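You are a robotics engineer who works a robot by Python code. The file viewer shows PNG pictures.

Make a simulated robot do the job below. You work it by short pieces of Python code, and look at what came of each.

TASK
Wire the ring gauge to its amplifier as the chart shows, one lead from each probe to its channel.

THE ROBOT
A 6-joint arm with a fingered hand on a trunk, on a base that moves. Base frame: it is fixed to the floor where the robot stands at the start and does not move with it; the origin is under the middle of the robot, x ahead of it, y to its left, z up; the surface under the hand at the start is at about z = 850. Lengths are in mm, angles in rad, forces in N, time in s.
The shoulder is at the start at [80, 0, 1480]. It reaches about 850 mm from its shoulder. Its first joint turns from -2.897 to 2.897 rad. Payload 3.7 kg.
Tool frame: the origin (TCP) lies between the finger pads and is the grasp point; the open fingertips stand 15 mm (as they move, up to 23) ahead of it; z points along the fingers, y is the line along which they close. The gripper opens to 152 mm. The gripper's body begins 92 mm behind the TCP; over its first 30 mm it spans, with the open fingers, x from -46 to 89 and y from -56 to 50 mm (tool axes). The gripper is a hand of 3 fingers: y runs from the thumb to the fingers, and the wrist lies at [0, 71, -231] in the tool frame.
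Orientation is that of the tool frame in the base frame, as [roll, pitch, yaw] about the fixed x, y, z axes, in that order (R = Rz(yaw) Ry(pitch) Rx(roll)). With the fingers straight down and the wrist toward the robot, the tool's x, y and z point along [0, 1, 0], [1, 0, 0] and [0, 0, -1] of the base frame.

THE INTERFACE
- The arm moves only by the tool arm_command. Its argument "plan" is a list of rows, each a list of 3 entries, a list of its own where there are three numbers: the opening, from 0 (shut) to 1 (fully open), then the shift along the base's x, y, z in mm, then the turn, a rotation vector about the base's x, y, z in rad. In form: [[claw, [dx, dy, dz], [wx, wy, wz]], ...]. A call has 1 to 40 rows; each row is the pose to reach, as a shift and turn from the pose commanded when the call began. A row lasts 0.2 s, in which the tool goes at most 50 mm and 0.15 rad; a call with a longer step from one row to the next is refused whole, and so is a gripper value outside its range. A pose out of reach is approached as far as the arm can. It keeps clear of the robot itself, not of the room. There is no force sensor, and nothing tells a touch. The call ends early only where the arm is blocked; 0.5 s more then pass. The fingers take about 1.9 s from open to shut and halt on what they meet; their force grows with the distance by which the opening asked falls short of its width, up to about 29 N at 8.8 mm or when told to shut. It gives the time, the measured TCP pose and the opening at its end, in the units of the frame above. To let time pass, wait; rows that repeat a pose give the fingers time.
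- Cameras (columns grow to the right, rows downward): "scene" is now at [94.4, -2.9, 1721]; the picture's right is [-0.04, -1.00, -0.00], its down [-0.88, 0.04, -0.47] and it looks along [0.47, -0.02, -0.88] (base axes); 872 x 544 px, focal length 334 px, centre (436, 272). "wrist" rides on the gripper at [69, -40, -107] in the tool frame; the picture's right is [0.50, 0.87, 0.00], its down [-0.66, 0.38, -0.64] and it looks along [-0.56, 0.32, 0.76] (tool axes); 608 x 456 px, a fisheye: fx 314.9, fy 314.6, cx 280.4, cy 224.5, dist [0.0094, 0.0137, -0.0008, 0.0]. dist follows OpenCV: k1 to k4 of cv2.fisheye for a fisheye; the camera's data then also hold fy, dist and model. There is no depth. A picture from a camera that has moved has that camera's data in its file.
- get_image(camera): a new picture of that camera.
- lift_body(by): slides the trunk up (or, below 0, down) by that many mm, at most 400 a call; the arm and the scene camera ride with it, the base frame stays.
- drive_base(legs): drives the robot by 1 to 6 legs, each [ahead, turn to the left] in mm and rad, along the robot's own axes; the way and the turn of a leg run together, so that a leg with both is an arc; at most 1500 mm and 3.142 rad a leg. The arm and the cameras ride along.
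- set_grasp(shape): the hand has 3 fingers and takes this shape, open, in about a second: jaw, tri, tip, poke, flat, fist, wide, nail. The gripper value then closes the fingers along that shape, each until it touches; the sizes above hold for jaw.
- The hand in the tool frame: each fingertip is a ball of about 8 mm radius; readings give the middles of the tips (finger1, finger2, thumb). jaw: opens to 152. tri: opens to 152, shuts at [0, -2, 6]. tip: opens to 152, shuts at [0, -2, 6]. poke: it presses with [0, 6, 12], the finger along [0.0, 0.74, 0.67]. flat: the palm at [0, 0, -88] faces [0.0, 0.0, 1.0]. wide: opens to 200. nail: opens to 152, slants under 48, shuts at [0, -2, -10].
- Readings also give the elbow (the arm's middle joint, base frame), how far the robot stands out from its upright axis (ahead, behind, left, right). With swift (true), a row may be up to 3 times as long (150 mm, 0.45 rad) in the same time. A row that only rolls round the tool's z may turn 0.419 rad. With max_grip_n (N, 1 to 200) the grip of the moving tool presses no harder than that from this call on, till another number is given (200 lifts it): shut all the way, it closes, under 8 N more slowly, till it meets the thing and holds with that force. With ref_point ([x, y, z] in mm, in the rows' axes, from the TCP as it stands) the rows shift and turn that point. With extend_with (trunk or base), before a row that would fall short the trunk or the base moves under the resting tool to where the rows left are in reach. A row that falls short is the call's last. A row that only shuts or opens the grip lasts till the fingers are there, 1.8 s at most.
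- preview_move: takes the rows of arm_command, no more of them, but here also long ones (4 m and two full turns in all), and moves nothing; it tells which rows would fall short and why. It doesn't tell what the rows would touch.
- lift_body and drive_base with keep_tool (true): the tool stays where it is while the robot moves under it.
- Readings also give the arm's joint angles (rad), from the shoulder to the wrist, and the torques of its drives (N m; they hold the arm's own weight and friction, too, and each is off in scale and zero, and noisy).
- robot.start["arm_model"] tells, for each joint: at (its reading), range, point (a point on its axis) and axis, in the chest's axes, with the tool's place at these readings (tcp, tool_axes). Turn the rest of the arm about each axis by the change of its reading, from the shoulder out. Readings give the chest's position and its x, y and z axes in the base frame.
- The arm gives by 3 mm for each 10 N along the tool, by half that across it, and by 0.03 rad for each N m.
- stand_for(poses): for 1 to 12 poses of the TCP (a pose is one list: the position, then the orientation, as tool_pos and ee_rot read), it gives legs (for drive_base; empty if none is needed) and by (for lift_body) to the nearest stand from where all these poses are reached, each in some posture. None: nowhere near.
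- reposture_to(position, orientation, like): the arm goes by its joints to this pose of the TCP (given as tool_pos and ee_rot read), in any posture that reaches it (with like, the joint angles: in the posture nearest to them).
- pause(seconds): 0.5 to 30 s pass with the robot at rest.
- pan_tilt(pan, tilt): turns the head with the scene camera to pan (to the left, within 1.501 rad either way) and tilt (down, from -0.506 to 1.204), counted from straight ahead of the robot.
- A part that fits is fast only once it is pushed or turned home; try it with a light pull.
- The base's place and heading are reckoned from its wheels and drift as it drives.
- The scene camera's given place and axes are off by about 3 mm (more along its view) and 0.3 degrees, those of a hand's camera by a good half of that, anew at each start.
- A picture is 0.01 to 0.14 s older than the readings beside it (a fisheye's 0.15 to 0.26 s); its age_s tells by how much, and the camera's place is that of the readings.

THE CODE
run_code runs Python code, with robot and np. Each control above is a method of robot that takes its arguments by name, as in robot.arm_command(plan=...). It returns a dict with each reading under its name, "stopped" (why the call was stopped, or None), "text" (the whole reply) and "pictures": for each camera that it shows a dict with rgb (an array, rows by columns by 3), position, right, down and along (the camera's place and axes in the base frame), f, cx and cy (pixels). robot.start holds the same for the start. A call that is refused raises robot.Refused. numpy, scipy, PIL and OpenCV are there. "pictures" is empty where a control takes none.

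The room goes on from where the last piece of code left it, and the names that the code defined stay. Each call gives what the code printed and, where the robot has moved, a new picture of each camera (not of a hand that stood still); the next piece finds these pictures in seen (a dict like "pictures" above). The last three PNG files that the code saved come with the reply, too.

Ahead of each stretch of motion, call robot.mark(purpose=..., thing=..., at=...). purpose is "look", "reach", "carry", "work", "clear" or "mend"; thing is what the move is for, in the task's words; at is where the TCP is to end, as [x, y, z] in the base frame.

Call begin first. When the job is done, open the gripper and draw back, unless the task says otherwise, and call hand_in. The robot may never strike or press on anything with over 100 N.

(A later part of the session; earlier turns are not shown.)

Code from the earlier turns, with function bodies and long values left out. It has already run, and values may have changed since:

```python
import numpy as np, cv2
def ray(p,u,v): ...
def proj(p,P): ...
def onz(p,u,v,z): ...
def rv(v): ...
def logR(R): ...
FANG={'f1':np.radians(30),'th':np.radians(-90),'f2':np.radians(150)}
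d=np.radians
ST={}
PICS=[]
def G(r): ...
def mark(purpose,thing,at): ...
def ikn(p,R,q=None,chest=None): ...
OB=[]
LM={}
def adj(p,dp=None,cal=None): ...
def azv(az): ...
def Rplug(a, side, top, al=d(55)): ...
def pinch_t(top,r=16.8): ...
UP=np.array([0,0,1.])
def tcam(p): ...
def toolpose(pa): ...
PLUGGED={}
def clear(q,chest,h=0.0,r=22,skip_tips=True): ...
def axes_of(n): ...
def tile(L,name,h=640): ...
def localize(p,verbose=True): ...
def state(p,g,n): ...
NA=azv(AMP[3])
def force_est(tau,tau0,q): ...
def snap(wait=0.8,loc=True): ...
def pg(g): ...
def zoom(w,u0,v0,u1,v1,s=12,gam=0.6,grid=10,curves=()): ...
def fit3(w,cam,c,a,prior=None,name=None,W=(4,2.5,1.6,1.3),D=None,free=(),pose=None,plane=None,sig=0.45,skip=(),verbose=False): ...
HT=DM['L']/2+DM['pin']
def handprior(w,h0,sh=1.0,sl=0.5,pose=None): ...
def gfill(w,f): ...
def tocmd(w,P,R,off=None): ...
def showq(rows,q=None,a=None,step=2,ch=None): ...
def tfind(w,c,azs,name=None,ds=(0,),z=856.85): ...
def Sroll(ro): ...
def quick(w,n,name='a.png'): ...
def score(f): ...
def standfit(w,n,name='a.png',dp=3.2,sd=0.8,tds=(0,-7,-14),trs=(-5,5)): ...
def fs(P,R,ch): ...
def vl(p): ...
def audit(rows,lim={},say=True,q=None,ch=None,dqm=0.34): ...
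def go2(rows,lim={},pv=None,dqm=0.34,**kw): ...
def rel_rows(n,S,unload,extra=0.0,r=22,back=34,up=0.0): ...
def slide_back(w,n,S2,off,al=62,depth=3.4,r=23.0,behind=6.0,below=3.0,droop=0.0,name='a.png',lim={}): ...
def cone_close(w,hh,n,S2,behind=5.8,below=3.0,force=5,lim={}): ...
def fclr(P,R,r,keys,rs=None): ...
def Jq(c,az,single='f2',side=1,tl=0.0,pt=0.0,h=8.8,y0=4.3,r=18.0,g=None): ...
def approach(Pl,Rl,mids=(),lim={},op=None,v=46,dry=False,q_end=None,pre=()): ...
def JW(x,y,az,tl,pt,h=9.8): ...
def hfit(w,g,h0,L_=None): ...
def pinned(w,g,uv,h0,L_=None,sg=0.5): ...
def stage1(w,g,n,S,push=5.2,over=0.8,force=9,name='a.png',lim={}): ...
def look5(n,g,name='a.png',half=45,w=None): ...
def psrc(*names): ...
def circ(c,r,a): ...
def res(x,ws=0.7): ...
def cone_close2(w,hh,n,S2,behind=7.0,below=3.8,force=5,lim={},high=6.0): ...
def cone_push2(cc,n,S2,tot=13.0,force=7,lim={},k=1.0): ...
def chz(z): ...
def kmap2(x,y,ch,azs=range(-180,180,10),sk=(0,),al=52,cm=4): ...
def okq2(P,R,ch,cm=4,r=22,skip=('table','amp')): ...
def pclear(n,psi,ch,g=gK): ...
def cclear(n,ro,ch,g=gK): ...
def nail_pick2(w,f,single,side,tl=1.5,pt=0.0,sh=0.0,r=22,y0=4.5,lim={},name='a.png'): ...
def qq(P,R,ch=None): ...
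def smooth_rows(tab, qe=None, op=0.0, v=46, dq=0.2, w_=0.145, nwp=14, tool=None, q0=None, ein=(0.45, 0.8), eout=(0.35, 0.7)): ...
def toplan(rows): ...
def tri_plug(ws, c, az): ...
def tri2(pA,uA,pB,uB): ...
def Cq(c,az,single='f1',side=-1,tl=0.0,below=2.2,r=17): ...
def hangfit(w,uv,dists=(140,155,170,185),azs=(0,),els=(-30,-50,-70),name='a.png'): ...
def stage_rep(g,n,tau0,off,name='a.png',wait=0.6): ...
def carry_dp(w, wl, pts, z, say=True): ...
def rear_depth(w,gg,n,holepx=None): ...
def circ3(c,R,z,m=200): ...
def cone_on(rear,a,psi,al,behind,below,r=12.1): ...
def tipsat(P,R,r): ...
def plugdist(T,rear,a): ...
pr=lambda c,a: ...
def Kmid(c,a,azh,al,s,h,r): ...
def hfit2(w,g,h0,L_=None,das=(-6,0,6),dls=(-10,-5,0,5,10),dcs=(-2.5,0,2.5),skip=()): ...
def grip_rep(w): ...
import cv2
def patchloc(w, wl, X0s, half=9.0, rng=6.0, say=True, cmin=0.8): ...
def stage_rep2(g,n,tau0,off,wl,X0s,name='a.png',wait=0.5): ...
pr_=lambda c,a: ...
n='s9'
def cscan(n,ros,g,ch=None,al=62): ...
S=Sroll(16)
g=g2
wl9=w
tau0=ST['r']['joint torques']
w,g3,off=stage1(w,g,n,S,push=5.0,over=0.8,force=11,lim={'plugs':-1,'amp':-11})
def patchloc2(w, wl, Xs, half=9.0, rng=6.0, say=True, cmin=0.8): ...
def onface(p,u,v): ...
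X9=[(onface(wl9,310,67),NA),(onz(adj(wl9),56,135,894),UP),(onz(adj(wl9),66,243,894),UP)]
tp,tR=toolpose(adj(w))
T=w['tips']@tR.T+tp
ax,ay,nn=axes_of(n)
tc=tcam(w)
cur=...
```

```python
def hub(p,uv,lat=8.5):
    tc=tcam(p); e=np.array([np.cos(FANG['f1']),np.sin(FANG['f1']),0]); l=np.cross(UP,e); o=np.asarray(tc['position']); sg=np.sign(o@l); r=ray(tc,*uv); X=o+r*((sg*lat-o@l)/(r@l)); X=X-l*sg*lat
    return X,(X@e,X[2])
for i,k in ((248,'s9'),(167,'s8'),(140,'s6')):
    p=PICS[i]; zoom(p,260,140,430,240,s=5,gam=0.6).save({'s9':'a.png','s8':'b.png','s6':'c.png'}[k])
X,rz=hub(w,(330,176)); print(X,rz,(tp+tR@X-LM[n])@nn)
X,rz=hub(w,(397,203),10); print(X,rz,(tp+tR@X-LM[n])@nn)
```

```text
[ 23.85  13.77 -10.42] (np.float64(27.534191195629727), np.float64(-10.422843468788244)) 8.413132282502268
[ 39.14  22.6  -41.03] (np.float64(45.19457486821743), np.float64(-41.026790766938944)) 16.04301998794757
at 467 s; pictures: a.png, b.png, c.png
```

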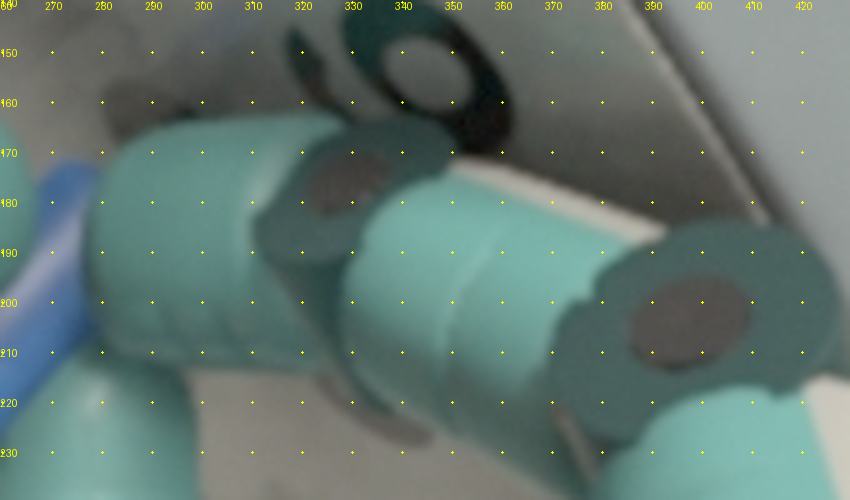

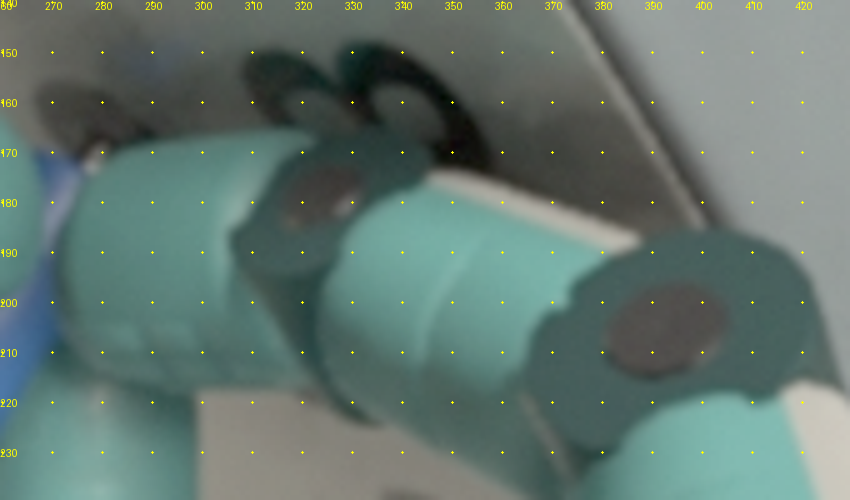

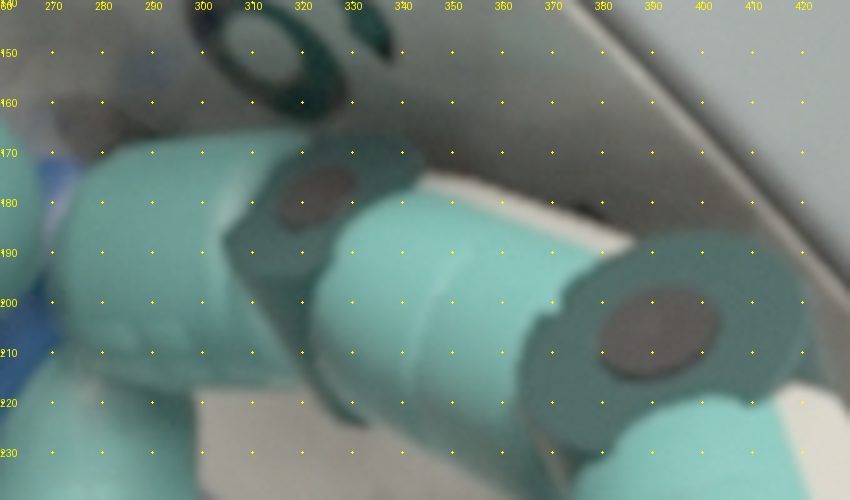

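```python
def pivot_rows(w,g,n,off,deg,dA=0.0,side=np.zeros(3),steps=(0.5,1.0)):
    A=-axes_of(n)[2]; Pa,Ra=ST['cp'].copy(),ST['cR'].copy(); piv=Pa+Ra@g['tip']; ax_=np.cross(Ra[:,2],A); ax_/=np.linalg.norm(ax_); rows=[]
    for k in steps:
        R1=rv(ax_*d(deg)*k)@Ra; rows.append((piv+A*dA*min(1,k*1.5)+np.asarray(side)*min(1,k*2)-R1@g['tip'],R1,ST['cg']))
    return rows
rows=pivot_rows(w,g3,n,off,6.5,dA=-1.8,side=UP*1.0)
go2(rows,{'plugs':-1,'amp':-11},max_grip_n=11)
def stage_rep3(g,n,tau0,off,wl,Xs,name='a.png',wait=0.5):
    w=snap(wait=wait); patchloc2(w,wl,Xs,say=False)
    tp,tR=toolpose(adj(w)); L_=[]; ax,ay,nn=axes_of(n); M=np.stack([-nn,ax,ay],1)
    print('dp',w.get('dp',[0])[:3],'force',force_est(ST['r']['joint torques'],tau0,ST['q'])@M,'lag',(ST['cp']-tp-off)@M); grip_rep(w)
    print('fingers from hole',((w['tips']@tR.T+tp-LM[n])@M).ravel())
    h0=g.get('h',2.6); o=[]
    for dc in (0,-1.5,-3,-5):
        pr=lambda c,a:np.r_[handprior(w,h0,1.2,0.6)(c,a),(a-g['a'])/0.08]
        o.append(fit3(w,tcam(w),g['c']+g['a']*dc,g['a'],prior=pr,W=(4,2.5,1.5),skip=('pin','ball')))
    f_=max(o,key=score); gg=gfill(w,fit3(w,tcam(w),f_['c'],f_['a'],prior=pr,W=(2,1.4),skip=('pin','ball'),name=L_)); gg['h']=g.get('h',2.6); pg(gg); print('slip %.1f'%((gg['c']-g['c'])@g['a'])); state(w,gg,n)
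    m=proj(adj(w),LM[n]); L_.append(zoom(w,m[0]-40,m[1]-40,m[0]+40,m[1]+40,s=6,gam=0.45,curves=[(proj(adj(w),circ(LM[n],3,nn)),(0,255,0))])); tile(L_,name,h=480)
    return w,gg
w,g4=stage_rep3(g3,n,tau0,off,wl9,X9)
```

```text
rows 2 q end [ 0.28  0.19  1.72  0.94 -1.6   0.78] q5 -1.65..-1.60 q6 0.78..0.83 elbow 0.58 {'amp': (-6, 18, 0), 'chart': (14, 13, 0), 'plugs': (1, 23, 1)}
dp [-0.49 -0.4   0.04] force [ 3.35  0.09 -0.97] lag [1.74 0.4  0.49]
gap 15.8 r [ 8.06 13.99 13.93] z [2.8 5.6 4.5] half 11.93
fingers from hole [-12.82   3.44 -12.05 -20.42  11.81   3.8  -22.14 -11.09  -2.69]
c [-6.8  -3.69  8.76] a [0.66 0.38 0.65] tip [ 7.92  4.87 23.31] rms 0.43 34 alpha 40.5 fing [  8.14   0.26  14.79  -1.31 -12.04   3.02  -2.79  11.78   3.25]
slip 0.0
tip: depth 3.36  right 0.10  down/near 0.16 | tilt 1.7 -7.8 deg | cmd-tool [ 4.89 -0.1   0.61]
at 468 s; pictures: scene, wrist, a.png
```

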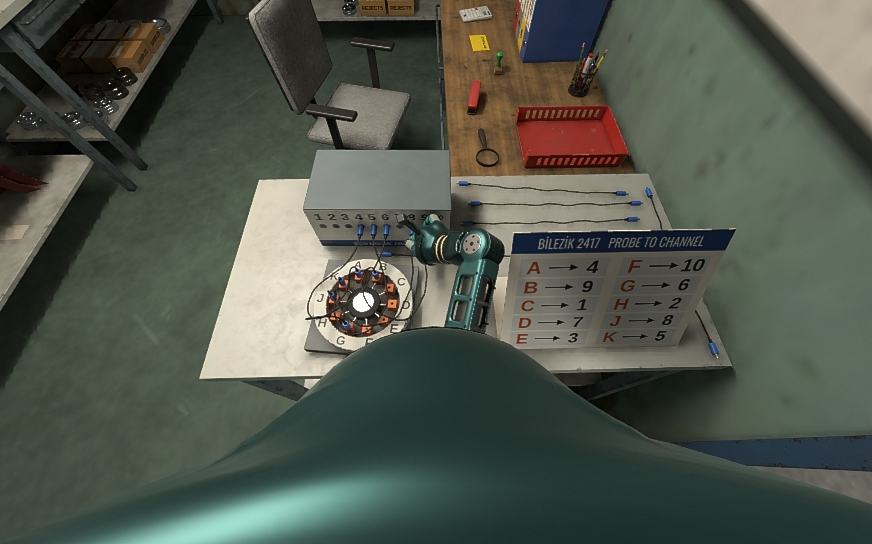

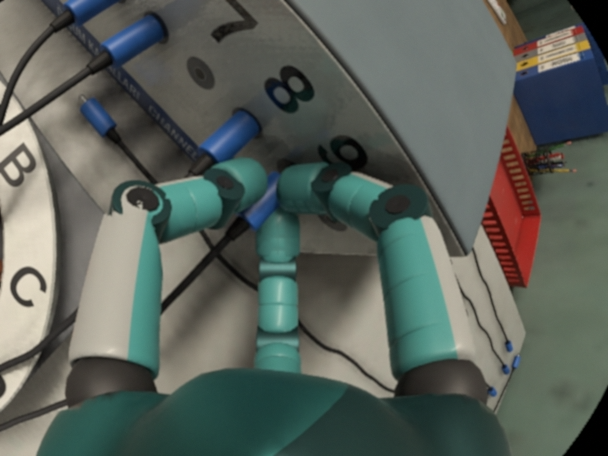

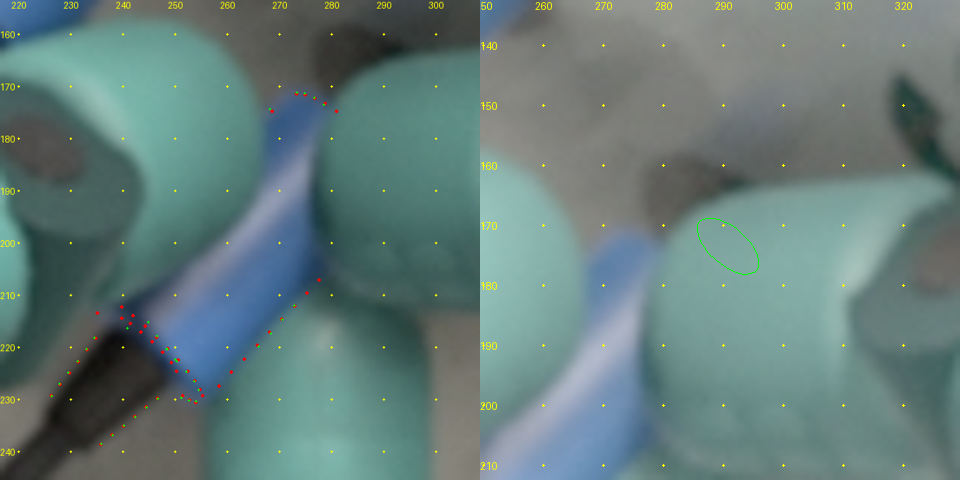

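```python
rows=pivot_rows(w,g4,n,off,0.8,dA=3.0)
go2(rows,{'plugs':-1,'amp':-11},max_grip_n=11)
w,g5=stage_rep3(g4,n,tau0,off,wl9,X9)
```

```text
rows 2 q end [ 0.28  0.18  1.72  0.94 -1.58  0.77] q5 -1.59..-1.58 q6 0.77..0.77 elbow 0.57 {'amp': (-7, 17, 1), 'chart': (19, 13, 0), 'plugs': (1, 23, 0)}
dp [-0.01 -1.17  0.2 ] force [ 7.87 -0.12 -1.23] lag [3.6  0.37 0.72]
gap 17.0 r [ 8.06 13.16 13.93] z [2.8 4.6 4.5] half 11.45
fingers from hole [-11.83   3.39 -12.02 -20.05  11.03   2.99 -21.05 -11.16  -2.59]
c [-6.86 -4.1   7.51] a [0.65 0.38 0.66] tip [ 7.6   4.31 22.4 ] rms 0.41 34 alpha 41.7 fing [  8.86  -0.07  14.19  -0.99 -11.42   2.99  -1.83  11.46   2.42]
slip -1.0
tip: depth 3.41  right -0.19  down/near -0.20 | tilt 1.4 -7.2 deg | cmd-tool [ 6.75 -0.19  0.39]
at 469 s; pictures: scene, wrist, a.png
```

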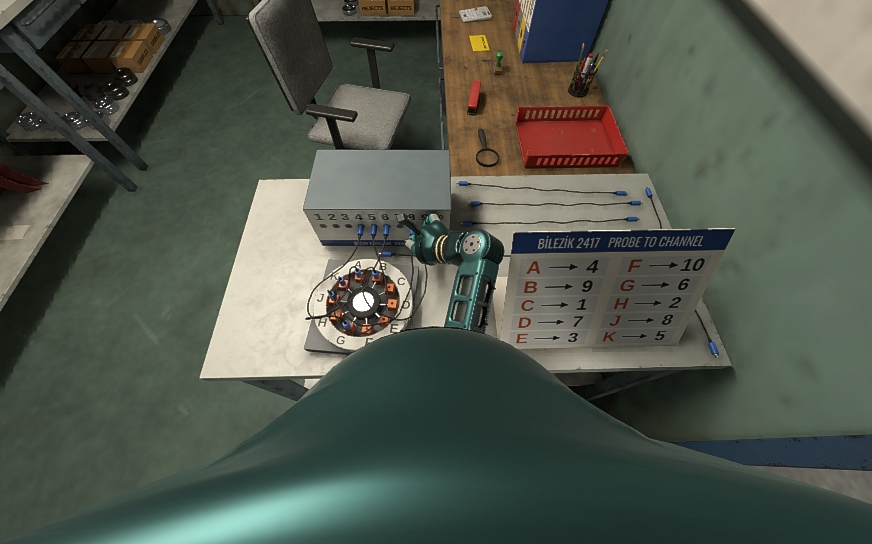

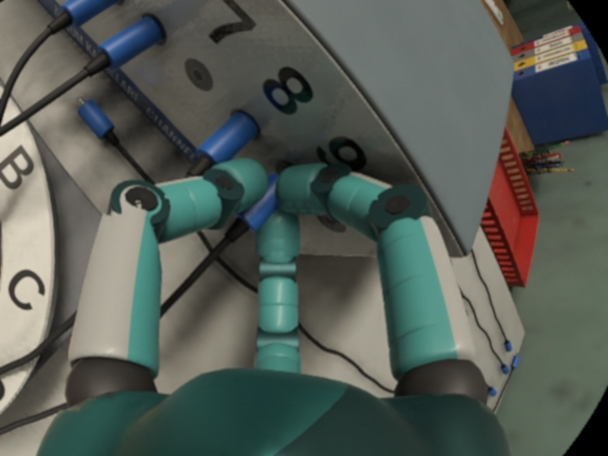

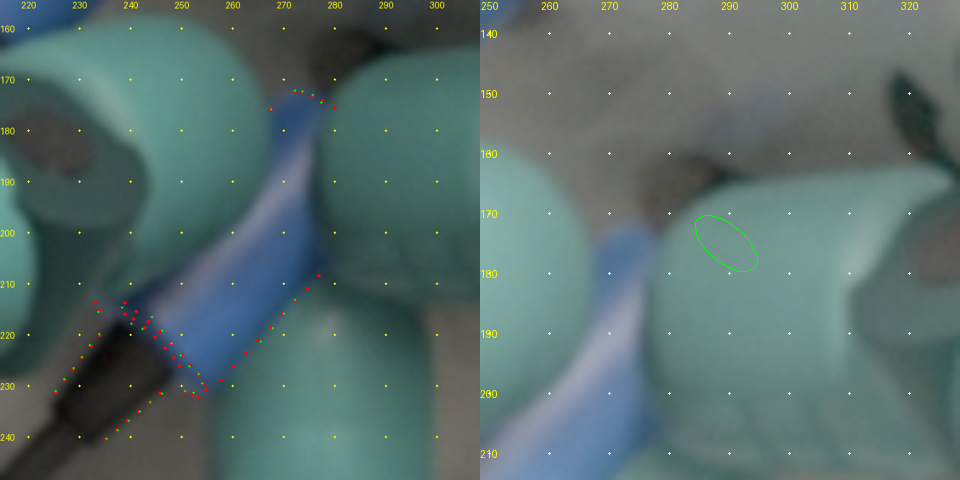

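```python
S2=Sroll(13)
w,hh=slide_back(w,n,S2,off,depth=3.6,droop=3.5,r=22,lim={'plugs':-2,'amp':-11})
```

```text
rows 4 q end [ 0.26 -0.02  1.82  0.94 -1.32  0.56] q5 -1.46..-1.32 q6 0.56..0.67 elbow 0.37 {'amp': (-7, 17, 0), 'chart': (27, 13, 0), 'plugs': (-8, 23, 1)}
Traceback (most recent call last):
  File "code404", line 2, in <module>
    w,hh=slide_back(w,n,S2,off,depth=3.6,droop=3.5,r=22,lim={'plugs':-2,'amp':-11})
         ~~~~~~~~~~^^^^^^^^^^^^^^^^^^^^^^^^^^^^^^^^^^^^^^^^^^^^^^^^^^^^^^^^^^^^^^^^
  File "code241", line 13, in slide_back
    go2(rows,lim={**{'ring':-9,'amp':-9},**lim},pv=False,max_grip_n=12); w=snap(); hh=standfit(w,n,name,dp=depth); print('tips',w['tips'].ravel()); return w,hh
    ~~~^^^^^^^^^^^^^^^^^^^^^^^^^^^^^^^^^^^^^^^^^^^^^^^^^^^^^^^^^^^^^^^^
  File "code195", line 18, in go2
    audit(rows,lim,dqm=dqm); return run(rows,pv=(len(rows)>6 if pv is None else pv),quiet=True,**kw)
    ~~~~~^^^^^^^^^^^^^^^^^^
  File "code195", line 15, in audit
    if bad: raise RuntimeError('audit: '+'; '.join(bad))
            ^^^^^^^^^^^^^^^^^^^^^^^^^^^^^^^^^^^^^^^^^^^^
RuntimeError: audit: plugs (-8, 23, 1)
at 469 s; pictures: none, as the robot has not moved
```

```python
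def back_rows(w,n,off,tab,tilt=7.0,depth=3.6,Sf=Sroll):
    # tab: (pair distance from the face, alpha, roll, r, h); the pair's middle stays on the drooping plug's axis + h
    ax,ay,nn=axes_of(n); A=-nn; rows=[]
    for dist,al,ro,r_,h_ in tab:
        S_=Sf(ro); R=Rplug(A,S_,'f1',d(al)); m=pinch_t('f1',r_); m[2]=5.5
        X=LM[n]+nn*dist-UP*np.tan(d(tilt))*(dist+depth-2)+S_*h_
        rows.append((*tocmd(w,X-R@m,R,off),G(r_)))
    return rows
def rowclr(rows,off,keys=('plugs','amp','chart','ring')):
    q=ikn(ST['cp'],ST['cR'])
    for P,R,op in rows:
        q=ikn(P-off,R,q); c=clear(q,ST['chest'],ST['h'],r=8+76*op); print(np.round(q,2),{k:c[k] for k in keys if c[k][0]<40})
rowclr([(ST['cp']-NA*3.6,ST['cR'],G(14))],off)
for tab in ([(22,52,18,17.5,1.5),(27,56,22,18.5,1),(33,60,25,20,0),(38,62,26,21,-2)],[(22,52,18,17.5,1.5),(27,56,16,18.5,1),(33,60,12,20,0),(38,62,10,21,-2)]):
    rows=back_rows(w,n,off,tab); rowclr(rows,off); print([np.round(np.degrees(np.linalg.norm(logR(a_[1]@b_[1].T))),1) for a_,b_ in zip([(0,ST['cR'])]+rows,rows)],[np.round(r_[0]-ST['cp'],1) for r_ in rows])
```

```text
[ 0.29  0.17  1.74  0.94 -1.58  0.77] {'plugs': (0, 23), 'amp': (-1, 17), 'chart': (20, 13)}
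[ 0.3   0.13  1.75  0.98 -1.52  0.73] {'plugs': (-1, 23), 'amp': (-1, 17), 'chart': (20, 13)}
[ 0.33  0.08  1.73  1.07 -1.46  0.65] {'plugs': (2, 23), 'amp': (5, 17), 'chart': (17, 13)}
[ 0.35  0.03  1.72  1.15 -1.39  0.56] {'plugs': (4, 22), 'amp': (11, 17), 'chart': (19, 13)}
[ 0.36 -0.    1.72  1.19 -1.35  0.51] {'plugs': (4, 22), 'amp': (16, 17), 'chart': (23, 13)}
[np.float64(3.8), np.float64(5.7), np.float64(5.0), np.float64(2.2)] [array([-5.4, -0.5,  1.1]), array([-10.8,  -0.9,   0.2]), array([-17.2,  -0.9,  -1.1]), array([-22.4,  -0.1,  -3.2])]
[ 0.3   0.13  1.75  0.98 -1.52  0.73] {'plugs': (-1, 23), 'amp': (-1, 17), 'chart': (20, 13)}
[ 0.29  0.07  1.79  0.96 -1.45  0.67] {'plugs': (0, 23), 'amp': (5, 17), 'chart': (32, 13)}
[ 0.26  0.01  1.83  0.91 -1.37  0.61] {'plugs': (2, 22), 'amp': (11, 17)}
[ 0.25 -0.02  1.85  0.88 -1.33  0.57] {'plugs': (3, 22), 'amp': (16, 17)}
[np.float64(3.8), np.float64(4.5), np.float64(5.7), np.float64(2.8)] [array([-5.4, -0.5,  1.1]), array([-10.8,   0.2,   0.6]), array([-17.1,   1.5,  -0.3]), array([-22.2,   2.5,  -2.3])]
at 469 s; pictures: none, as the robot has not moved
```

```python
S2=Sroll(24)
rows=back_rows(w,n,off,[(21.5,52,19,17.5,1.5),(27,56,22,18.5,1),(34,60,24,20,-2),(40,62,24,21,-6)]); rowclr(rows,off)
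mark('work','plug home in channel 9',rows[-1][0]+NA*8)
go2(rows,{'plugs':-3,'amp':-11},max_grip_n=12); w=snap(); patchloc2(w,wl9,X9); hh=standfit(w,n,'a.png',dp=3.6)
```

```text
[ 0.31  0.13  1.73  1.   -1.52  0.72] {'plugs': (0, 23), 'amp': (-2, 17), 'chart': (17, 13)}
[ 0.33  0.08  1.73  1.07 -1.46  0.65] {'plugs': (2, 23), 'amp': (5, 17), 'chart': (17, 13)}
[ 0.34  0.02  1.73  1.13 -1.38  0.56] {'plugs': (3, 22), 'amp': (12, 17), 'chart': (22, 13)}
[ 0.34 -0.01  1.73  1.15 -1.34  0.51] {'plugs': (3, 22), 'amp': (18, 17), 'chart': (28, 13)}
rows 4 q end [ 0.34 -0.    1.73  1.15 -1.34  0.51] q5 -1.52..-1.34 q6 0.51..0.73 elbow 0.39 {'amp': (-5, 17, 0), 'chart': (16, 13, 0), 'plugs': (-1, 23, 0)}
[654.8 107.6 983.6] corr 0.94 [0.75 0.5 ]
[571.8 186.9 894. ] corr 0.99 [ 1.5  -0.25]
[529.1 141.  894. ] corr 0.99 [ 1.5  -0.25]
loc ['s7', '_0', '_1', '_2'] [-1.13  0.31 -0.26] [-0.1  2.3  0.3] res [0.49 1.92 0.24 0.02]
s9: tip depth 3.2 right 0.1 down -0.2; tilt right -0.9 down -8.2; rms 0.32 n 50 [0.7 1.1]
cmd-tool [2.56 0.78 0.63] rear off [0.62 4.84] fingers from rear (in,right,down) [  3.2    7.65 -17.44  -7.72  13.38  11.86  -7.98 -18.31  -3.31]
at 470 s; pictures: scene, wrist, a.png
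```

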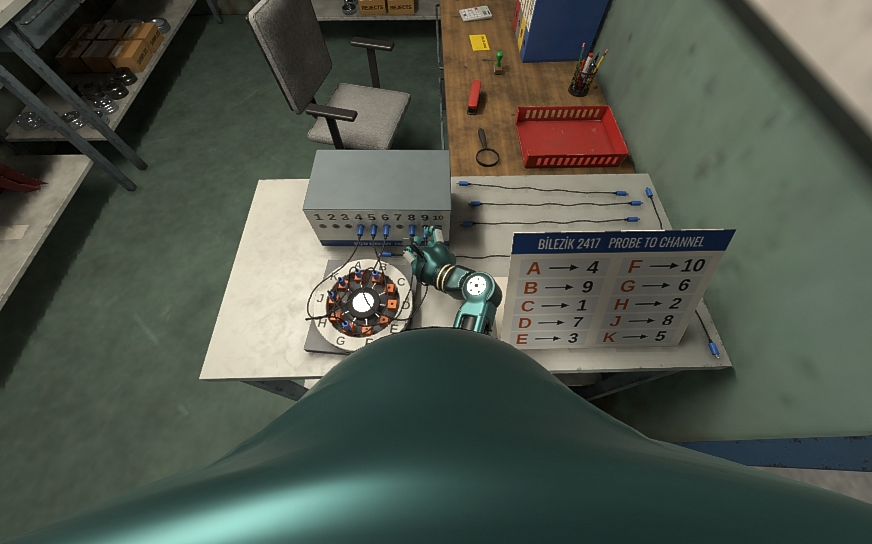

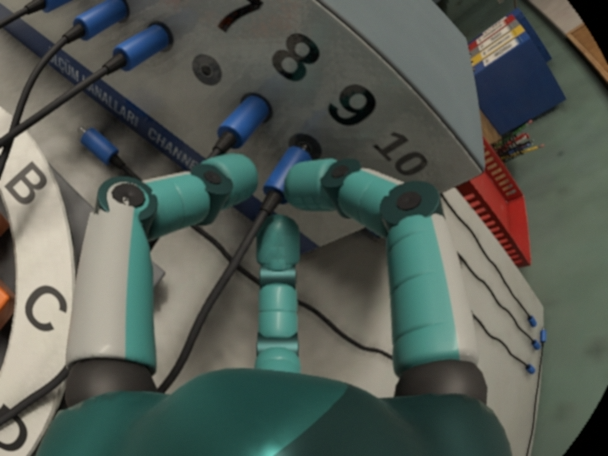

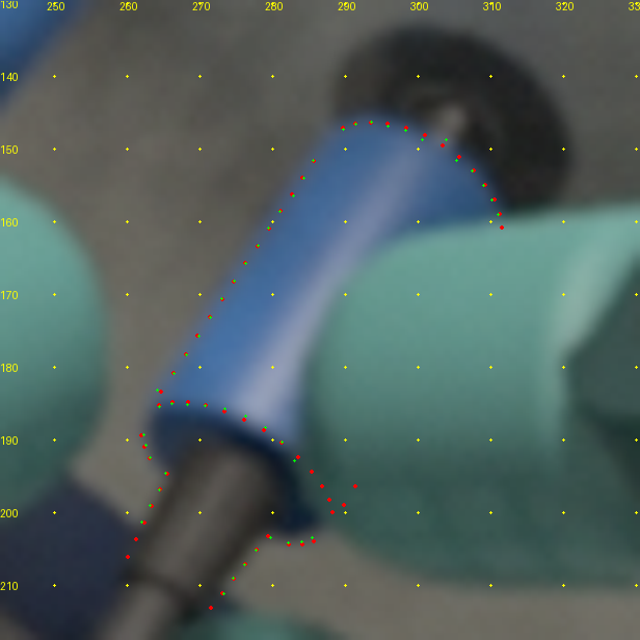

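```python
cc=cone_close(w,hh,n,S2,behind=6.2,below=3.0,lim={'plugs':-3})
print(cc['ok'],cc['e'])
if cc['ok']: w3=cone_push2(cc,n,S2,tot=14,k=1.0,lim={'plugs':-3})
```

```text
shift [ 0.04 -0.03  2.05]
rows 2 q end [ 0.34 -0.01  1.73  1.15 -1.34  0.5 ] q5 -1.34..-1.34 q6 0.50..0.50 elbow 0.39 {'amp': (17, 17, 0), 'chart': (27, 13, 0), 'plugs': (5, 22, 0)}
closed r [14.62 12.28 12.21] z [5.9 6.6 5.7]
True [0.01 0.09 7.06]
rows 5 q end [ 0.32  0.03  1.71  1.14 -1.33  0.53] q5 -1.34..-1.33 q6 0.51..0.53 elbow 0.39 {'amp': (4, 17, 4), 'chart': (22, 13, 4), 'plugs': (-1, 23, 4)}
force [13.53 -2.51 -1.9 ] lag [ 7.09  1.41 -1.13] 
fingers from home rear [  4.27   4.37 -12.16  -3.72   7.39   7.03  -4.25 -11.87  -2.63] pair [-3.98 -2.24  2.2 ] r [12.01 12.28 12.21]
at 473 s; pictures: scene, wrist, a.png
```

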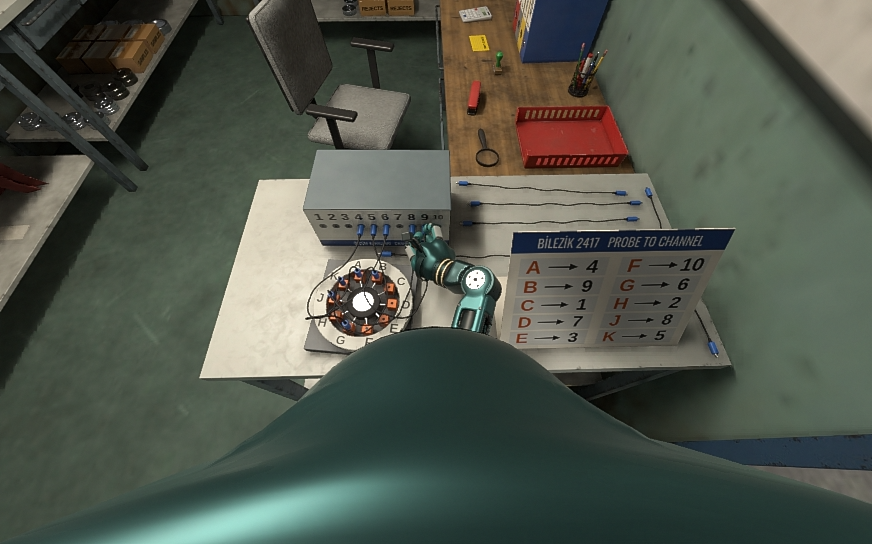

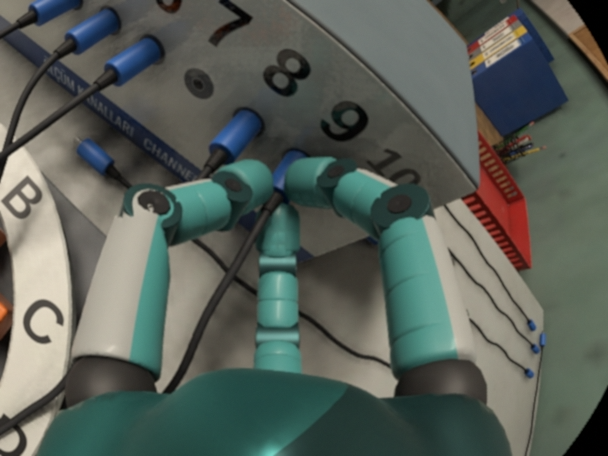

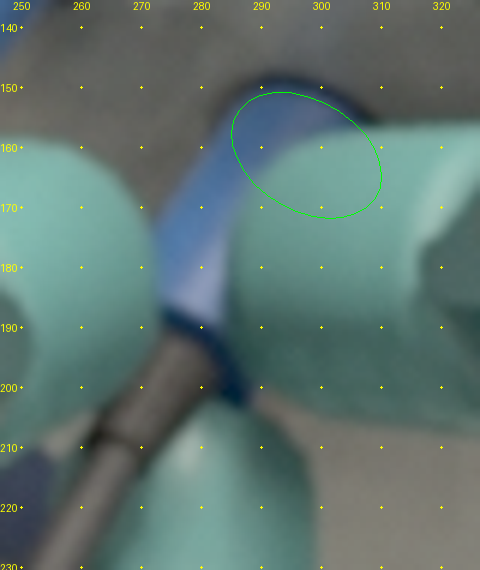

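```python
rows=rel_rows(n,S2,9,extra=2.0,r=19,back=30)
rowclr(rows,cc['off'])
mark('clear','plug in channel 9',rows[-1][0])
go2(rows,{'amp':-6,'plugs':-7},max_grip_n=8)
w=snap(); patchloc2(w,wl9,X9[1:]); hq=quick(w,n)
for x,y in ((607,15),(607,-20),(590,40),(560,10),(560,50)):
    print((x,y),[kmap2(x,y,ST['chest']+[0,0,dz]) for dz in (0,90)])
```

```text
[ 0.33  0.04  1.7   1.14 -1.34  0.53] {'plugs': (3, 23), 'amp': (8, 17), 'chart': (22, 13)}
[ 0.33  0.02  1.72  1.14 -1.34  0.53] {'plugs': (3, 23), 'amp': (11, 17), 'chart': (24, 13)}
[ 0.34  0.01  1.74  1.14 -1.35  0.53] {'plugs': (3, 22), 'amp': (14, 17), 'chart': (27, 13)}
[ 0.34 -0.01  1.76  1.15 -1.36  0.53] {'plugs': (6, 22), 'amp': (20, 17), 'chart': (30, 13)}
[ 0.37 -0.05  1.82  1.15 -1.38  0.54] {'plugs': (17, 22), 'amp': (34, 17), 'chart': (38, 13)}
[ 0.39 -0.08  1.89  1.15 -1.42  0.56] {'plugs': (34, 22)}
rows 6 q end [ 0.39 -0.08  1.88  1.15 -1.42  0.56] q5 -1.42..-1.33 q6 0.53..0.56 elbow 0.32 {'amp': (2, 17, 0), 'chart': (22, 13, 0), 'plugs': (-2, 23, 0)}
[571.8 186.9 894. ] corr 0.99 [-0.5   1.75]
[529.1 141.  894. ] corr 0.85 [-0.5  2. ]
loc ['s7', '_0', '_1'] [ 0.37 -1.61 -0.23] [-0.9 -0.2 -0.8] res [0.08 0.31 0.34]
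s9: tip depth 9.4 right 0.1 down 0.1; tilt right 0.3 down 0.1; rms 0.41 n 61 [0.8 0.9]
(607, 15) ['-40..-10', '-40..-10']
(607, -20) ['-50..-20', '-50..-20']
(590, 40) ['0..0', '0..0']
(560, 10) ['-80..0', '-80..0']
(560, 50) ['10..10', '10..10']
at 475 s; pictures: scene, wrist, a.png
```

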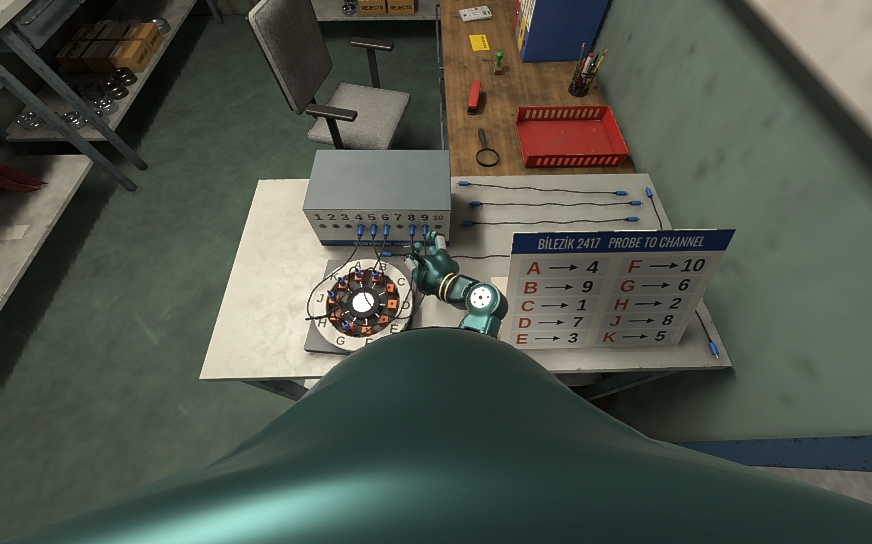

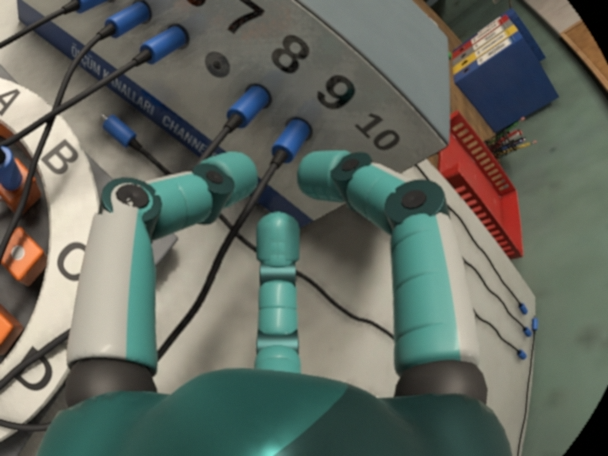

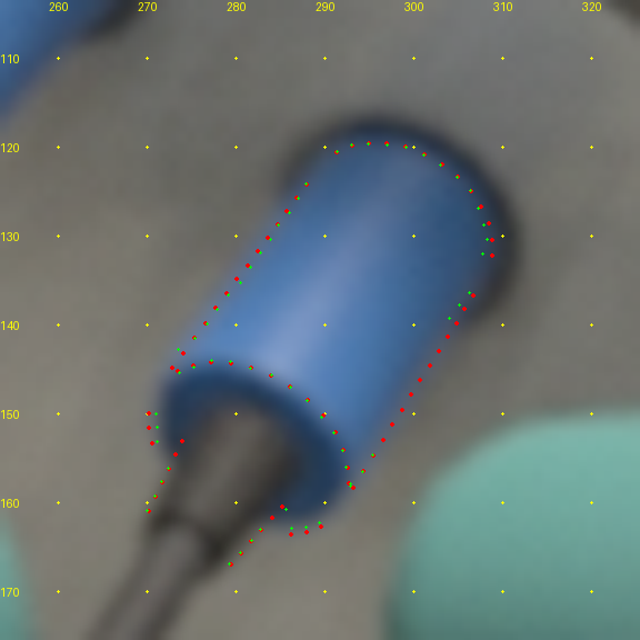

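```python
PLUGGED['s9']=(LM['s9'].copy(),-NA.copy())
def Rf1(az,tilt=(0,0)):
    x=azv(d(az)+FANG['f1']); R=np.stack([x,np.cross(-UP,x),-UP],1); return rv(np.array([-tilt[1],tilt[0],0.])*d(1))@R   # tilt: the wrist leans toward +x, +y (deg)
R=Rf1(118); print({k:np.round(np.degrees(np.arctan2(*(R@[np.cos(a),np.sin(a),0])[1::-1]))) for k,a in FANG.items()})
for az in (118,58,178):
  for P in ((606,0),(606,-20),(604,-90),(602,-130),(600,-160)):
    print(az,P,fs(np.array([*P,864.]),Rf1(az),ST['chest']))
for az,P in ((80,(560,-55)),(50,(510,-15)),(10,(440,30)),(10,(400,35))): print(az,P,fs(np.array([*P,864.]),Rf1(az),ST['chest']))
for x,y in ((530,10),(500,10),(530,-20),(500,-20),(480,0)): print((x,y),kmap2(x,y,ST['chest'],al=48))
pa=adj(w)
for uv in [(140,150),(165,172),(237,235),(305,277),(330,299),(355,317),(375,325),(392,338)]: print(uv,np.round(onz(pa,*uv,851.7),1))
L_=[]; print(tfind(w,onz(pa,119,129,856.85),(80,88,96),L_)); tile(L_,'a.png',h=300)
```

```text
{'f1': np.float64(118.0), 'th': np.float64(-122.0), 'f2': np.float64(-2.0)}
118 (606, 0) [ 0.02  0.67  0.87 -0.63 -1.87 -1.15] (-7, 'amp', 33)
118 (606, -20) [ 0.06  0.68  0.86 -0.64 -1.84 -1.18] (0, 'amp', 16)
118 (604, -90) [ 0.2   0.72  0.77 -0.66 -1.72 -1.26] (41, 'chart', 10)
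118 (602, -130) [ 0.28  0.78  0.66 -0.67 -1.63 -1.29] (13, 'chart', 10)
118 (600, -160) [ 0.33  0.84  0.54 -0.68 -1.55 -1.29] (-4, 'chart', 10)
58 (606, 0) --
58 (606, -20) --
58 (604, -90) --
58 (602, -130) --
58 (600, -160) --
178 (606, 0) [ 0.02  0.4   1.35 -0.6  -1.38 -2.1 ] (-3, 'amp', 32)
178 (606, -20) [ 0.07  0.41  1.34 -0.58 -1.35 -2.14] (4, 'amp', 29)
178 (604, -90) [ 0.23  0.44  1.28 -0.52 -1.25 -2.27] (29, 'chart', 12)
178 (602, -130) [ 0.32  0.47  1.23 -0.49 -1.19 -2.34] (-4, 'chart', 12)
178 (600, -160) [ 0.38  0.51  1.17 -0.46 -1.14 -2.39] (-24, 'chart', 12)
80 (560, -55) --
50 (510, -15) --
10 (440, 30) --
10 (400, 35) --
(530, 10) -100..10
(500, 10) -100..10
(530, -20) -110..0
(500, -20) -150..-140 -110..0
(480, 0) -170..-140 -110..10 140..150
(140, 150) [630.8 160.2 851.7]
(165, 172) [626.9 133.1 851.7]
(237, 235) [615.4  58.4 851.7]
(305, 277) [616.  -10.9 851.7]
(330, 299) [610.3 -42.3 851.7]
(355, 317) [607.4 -75.7 851.7]
(375, 325) [ 610.7 -103.4  851.7]
(392, 338) [ 607.5 -132.   851.7]
{'c': array([631.11, 182.49, 856.85]), 'a': array([ 0.1 ,  0.99, -0.  ]), 'n': 81, 'inl': 68.81437950852778, 'rms': 0.33, 'az': 84.20803700016988, 'sd': array([0.2, 0.6])}
at 475 s; pictures: a.png
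```

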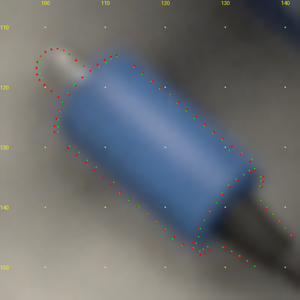

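```python
def tractrix(c,path,L=None):
    c=np.array(c,float); path=np.array(path,float); L=np.linalg.norm(c-path[0]) if L is None else L; o=[]
    for a,b in zip(path,path[1:]):
        for t in np.linspace(0,1,40):
            P=a+(b-a)*t; D=np.linalg.norm(c-P)
            if D>L: c=P+(c-P)*L/D
        o.append((np.round(b),np.round(c),round(np.degrees(np.arctan2(*(c-P)[::-1])))))
    return o
print(tractrix((631,182.5),[(612.5,-30),(606,-137)]))
p2=[(612,-30),(590,-62),(550,-62),(500,-35),(440,-10),(390,12)]
for o in tractrix((619,76),p2): print(o)
for P in p2:
    print(P,[fs(np.array([*P,864.]),Rf1(az,(-3,0)),ST['chest']) for az in (115,100)])
```

```text
[(array([ 606., -137.]), array([622.,  76.]), 86)]
(array([590., -62.]), array([614.,  42.]), 77)
(array([550., -62.]), array([607.,  27.]), 57)
(array([500., -35.]), array([593.,  16.]), 29)
(array([440., -10.]), array([545.,   2.]), 7)
(array([390.,  12.]), array([496.,   2.]), -5)
(612, -30) ["[ 0.09  0.67  0.88 -0.62 -1.82 -1.13] (6, 'amp', 16)", "[ 0.11  0.75  0.73 -0.52 -1.89 -0.88] (6, 'amp', 16)"]
(590, -62) ["[ 0.16  0.59  1.02 -0.64 -1.84 -1.23] (37, 'amp', 15)", "[ 0.18  0.66  0.9  -0.56 -1.93 -0.99] (37, 'amp', 15)"]
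(550, -62) ["[ 0.17  0.45  1.28 -0.66 -1.91 -1.31] (20, 'chart', 35)", '--']
(500, -35) ['--', '--']
(440, -10) ['--', '--']
(390, 12) ['--', '--']
at 475 s; pictures: none, as the robot has not moved
```

```python
for P in [(612,-30),(608,-100),(606,-125)]+p2[1:]:
    print(P,[fs(np.array([*P,864.]),Rf1(az,(-3,0)),ST['chest']) for az in (169,150)])
print([fs(np.array([606,-135,864.]),Rf1(169,tl),ST['chest']) for tl in ((-3,0),(0,0),(0,4),(3,4))])
```

```text
(612, -30) ["[ 0.08  0.42  1.31 -0.63 -1.38 -1.98] (-6, 'amp', 29)", "[ 0.07  0.5   1.18 -0.69 -1.56 -1.68] (5, 'amp', 29)"]
(608, -100) ["[ 0.24  0.45  1.26 -0.58 -1.27 -2.1 ] (25, 'chart', 12)", "[ 0.22  0.53  1.13 -0.67 -1.44 -1.78] (34, 'chart', 11)"]
(606, -125) ["[ 0.3   0.47  1.23 -0.56 -1.23 -2.14] (4, 'chart', 12)", "[ 0.27  0.55  1.1  -0.66 -1.4  -1.82] (13, 'chart', 11)"]
(590, -62) ["[ 0.16  0.37  1.4  -0.6  -1.36 -2.07] (32, 'amp', 29)", "[ 0.15  0.44  1.29 -0.68 -1.54 -1.77] (39, 'amp', 29)"]
(550, -62) ["[ 0.18  0.25  1.58 -0.58 -1.4  -2.12] (28, 'chart', 35)", "[ 0.16  0.31  1.49 -0.67 -1.59 -1.83] (15, 'chart', 35)"]
(500, -35) ["[ 0.13  0.09  1.79 -0.6  -1.47 -2.11] (-17, 'chart', 35)", "[ 0.11  0.15  1.71 -0.69 -1.67 -1.83] (-11, 'chart', 34)"]
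(440, -10) ["[ 0.08 -0.09  2.   -0.62 -1.53 -2.08] (16, 'chart', 34)", "[ 0.05 -0.03  1.93 -0.7  -1.74 -1.81] (26, 'chart', 26)"]
(390, 12) ["[-0.   -0.24  2.14 -0.65 -1.56 -2.01] (34, 'chart', 24)", "[-0.02 -0.17  2.08 -0.72 -1.78 -1.76] (29, 'chart', 24)"]
["[ 0.32  0.48  1.21 -0.55 -1.22 -2.16] (-4, 'chart', 12)", "[ 0.31  0.52  1.14 -0.56 -1.24 -2.17] (2, 'chart', 11)", "[ 0.27  0.5   1.15 -0.65 -1.23 -2.12] (15, 'chart', 12)", "[ 0.27  0.55  1.08 -0.66 -1.26 -2.13] (15, 'chart', 11)"]
at 475 s; pictures: none, as the robot has not moved
```

```python
Rp=Rf1(163,(0,2)); gro=Rp@(2.0*np.array([np.cos(FANG['f1']),np.sin(FANG['f1']),0])+[0,0,6]); print(gro)
Pc=np.array([611.,-38,851.7+7.6])-gro; print(Pc,fs(Pc,Rp,ST['chest']))
ql=qq(Pc+UP*25,Rp)[0]; print(ql,ST['q'])
qe=ikn(Pc+UP*25,Rp,ql)
tab=[(0.15,(575,45,960),0.85,-1.42,0.35),(0.4,(575,20,965),0.25,-1.45,-0.4),(0.7,(590,-25,935),-0.4,-1.45,-1.35)]
rows=smooth_rows(tab,qe=qe,op=lambda t:G(19-9*t),dq=0.26,w_=0.145)
showq(rows); audit(rows)
```

```text
[-1.91  0.37 -6.02]
[612.91 -38.37 865.32] [ 0.07  0.49  1.2  -0.69 -1.45 -1.9 ] (2, 'amp', 29)
[ 0.07  0.49  1.29 -0.69 -1.52 -1.96] [ 0.4  -0.09  1.89  1.16 -1.43  0.56]
0 [582.  67. 962.] [ 0.39 -0.1   1.91  1.1  -1.42  0.53] z [ 0.9  0.1 -0.4] 
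2 [576.  50. 960.] [ 0.39 -0.13  1.97  0.92 -1.42  0.41] z [ 0.9  0.  -0.4] 
4 [575.  39. 960.] [ 0.36 -0.14  2.01  0.74 -1.42  0.24] z [ 0.9 -0.  -0.4] 
6 [575.  33. 963.] [ 0.35 -0.14  2.03  0.58 -1.43  0.05] z [ 0.9 -0.  -0.3] 
8 [575.  28. 964.] [ 0.34 -0.13  2.05  0.43 -1.44 -0.16] z [ 1.   0.  -0.3] 
10 [575.  21. 965.] [ 0.33 -0.12  2.07  0.28 -1.45 -0.36] z [ 0.9  0.1 -0.3] 
12 [576.  13. 963.] [ 0.31 -0.1   2.07  0.13 -1.45 -0.57] z [ 0.9  0.1 -0.4] 
14 [578.   2. 959.] [ 0.3  -0.07  2.06 -0.03 -1.45 -0.78] z [ 0.9  0.2 -0.4] 
16 [582.  -9. 951.] [ 0.27 -0.02  2.03 -0.17 -1.45 -0.99] z [ 0.8  0.2 -0.5] 
18 [586. -20. 942.] [ 0.24  0.04  1.98 -0.31 -1.45 -1.2 ] z [ 0.7  0.2 -0.7] 
20 [592. -27. 932.] [ 0.2   0.11  1.91 -0.44 -1.45 -1.42] z [ 0.6  0.1 -0.8] 
22 [598. -33. 919.] [ 0.15  0.19  1.79 -0.55 -1.46 -1.62] z [ 0.5  0.1 -0.9] 
24 [605. -37. 905.] [ 0.11  0.32  1.6  -0.64 -1.49 -1.81] z [ 0.3  0.  -1. ] 
26 [612. -38. 892.] [ 0.08  0.46  1.35 -0.68 -1.51 -1.93] z [ 0. -0. -1.] 
27 [613. -38. 890.] [ 0.07  0.49  1.29 -0.69 -1.52 -1.96] z [-0. -0. -1.] 
rows 28 q end [ 0.07  0.49  1.29 -0.69 -1.52 -1.96] q5 -1.52..-1.42 q6 -1.96..0.53 elbow 0.26 {'amp': (4, 29, 27), 'chart': (6, 33, 18), 'plugs': (28, 22, 0)}
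at 475 s; pictures: none, as the robot has not moved
```

```python
tab=[(0.15,(578,42,955),0.85,-1.55,0.4),(0.4,(590,10,950),0.25,-1.8,-0.25),(0.7,(602,-28,920),-0.4,-1.8,-1.2)]
rows=smooth_rows(tab,qe=qe,op=lambda t:G(19-7*t),dq=0.28,w_=0.148)
showq(rows,step=3); audit(rows)
mark('reach','cord of the next lead',Pc); go2(rows,max_grip_n=12)
w=snap(); pa=adj(w); print('cmd-tool',ST['cp']-toolpose(pa)[0])
zoom(w,120,40,440,320,s=4,gam=0.7,curves=[(proj(pa,[[611,y,851.7] for y in (-30,-38,-46)]),(0,255,0))]).save('a.png')
```

```text
0 [583.  66. 962.] [ 0.4  -0.09  1.9   1.1  -1.44  0.54] z [ 0.9  0.1 -0.4] 
3 [578.  39. 954.] [ 0.4  -0.06  1.97  0.81 -1.57  0.37] z [ 0.9  0.  -0.5] 
6 [583.  24. 952.] [ 0.36  0.    1.98  0.54 -1.71  0.1 ] z [ 0.9  0.1 -0.5] 
9 [590.  11. 950.] [ 0.32  0.07  1.97  0.27 -1.8  -0.23] z [ 0.8  0.1 -0.5] 
12 [595.  -5. 942.] [ 0.28  0.12  1.92 -0.01 -1.8  -0.59] z [ 0.8  0.1 -0.6] 
15 [599. -21. 929.] [ 0.23  0.21  1.82 -0.26 -1.8  -0.95] z [ 0.6  0.1 -0.8] 
18 [603. -30. 916.] [ 0.18  0.34  1.64 -0.46 -1.79 -1.32] z [ 0.4  0.1 -0.9] 
21 [608. -36. 903.] [ 0.13  0.44  1.44 -0.6  -1.69 -1.65] z [ 0.2  0.1 -1. ] 
24 [612. -38. 892.] [ 0.08  0.49  1.3  -0.68 -1.54 -1.92] z [ 0. -0. -1.] 
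25 [613. -38. 890.] [ 0.07  0.49  1.29 -0.69 -1.52 -1.96] z [-0. -0. -1.] 
rows 26 q end [ 0.07  0.49  1.29 -0.69 -1.52 -1.96] q5 -1.80..-1.44 q6 -1.96..0.54 elbow 0.31 {'amp': (4, 29, 25), 'chart': (15, 33, 14), 'plugs': (28, 22, 0)}
rows 26 q end [ 0.07  0.49  1.29 -0.69 -1.52 -1.96] q5 -1.80..-1.44 q6 -1.96..0.54 elbow 0.31 {'amp': (4, 29, 25), 'chart': (15, 33, 14), 'plugs': (28, 22, 0)}
cmd-tool [ 1.35 -2.25 -1.11]
at 480 s; pictures: scene, wrist, a.png
```

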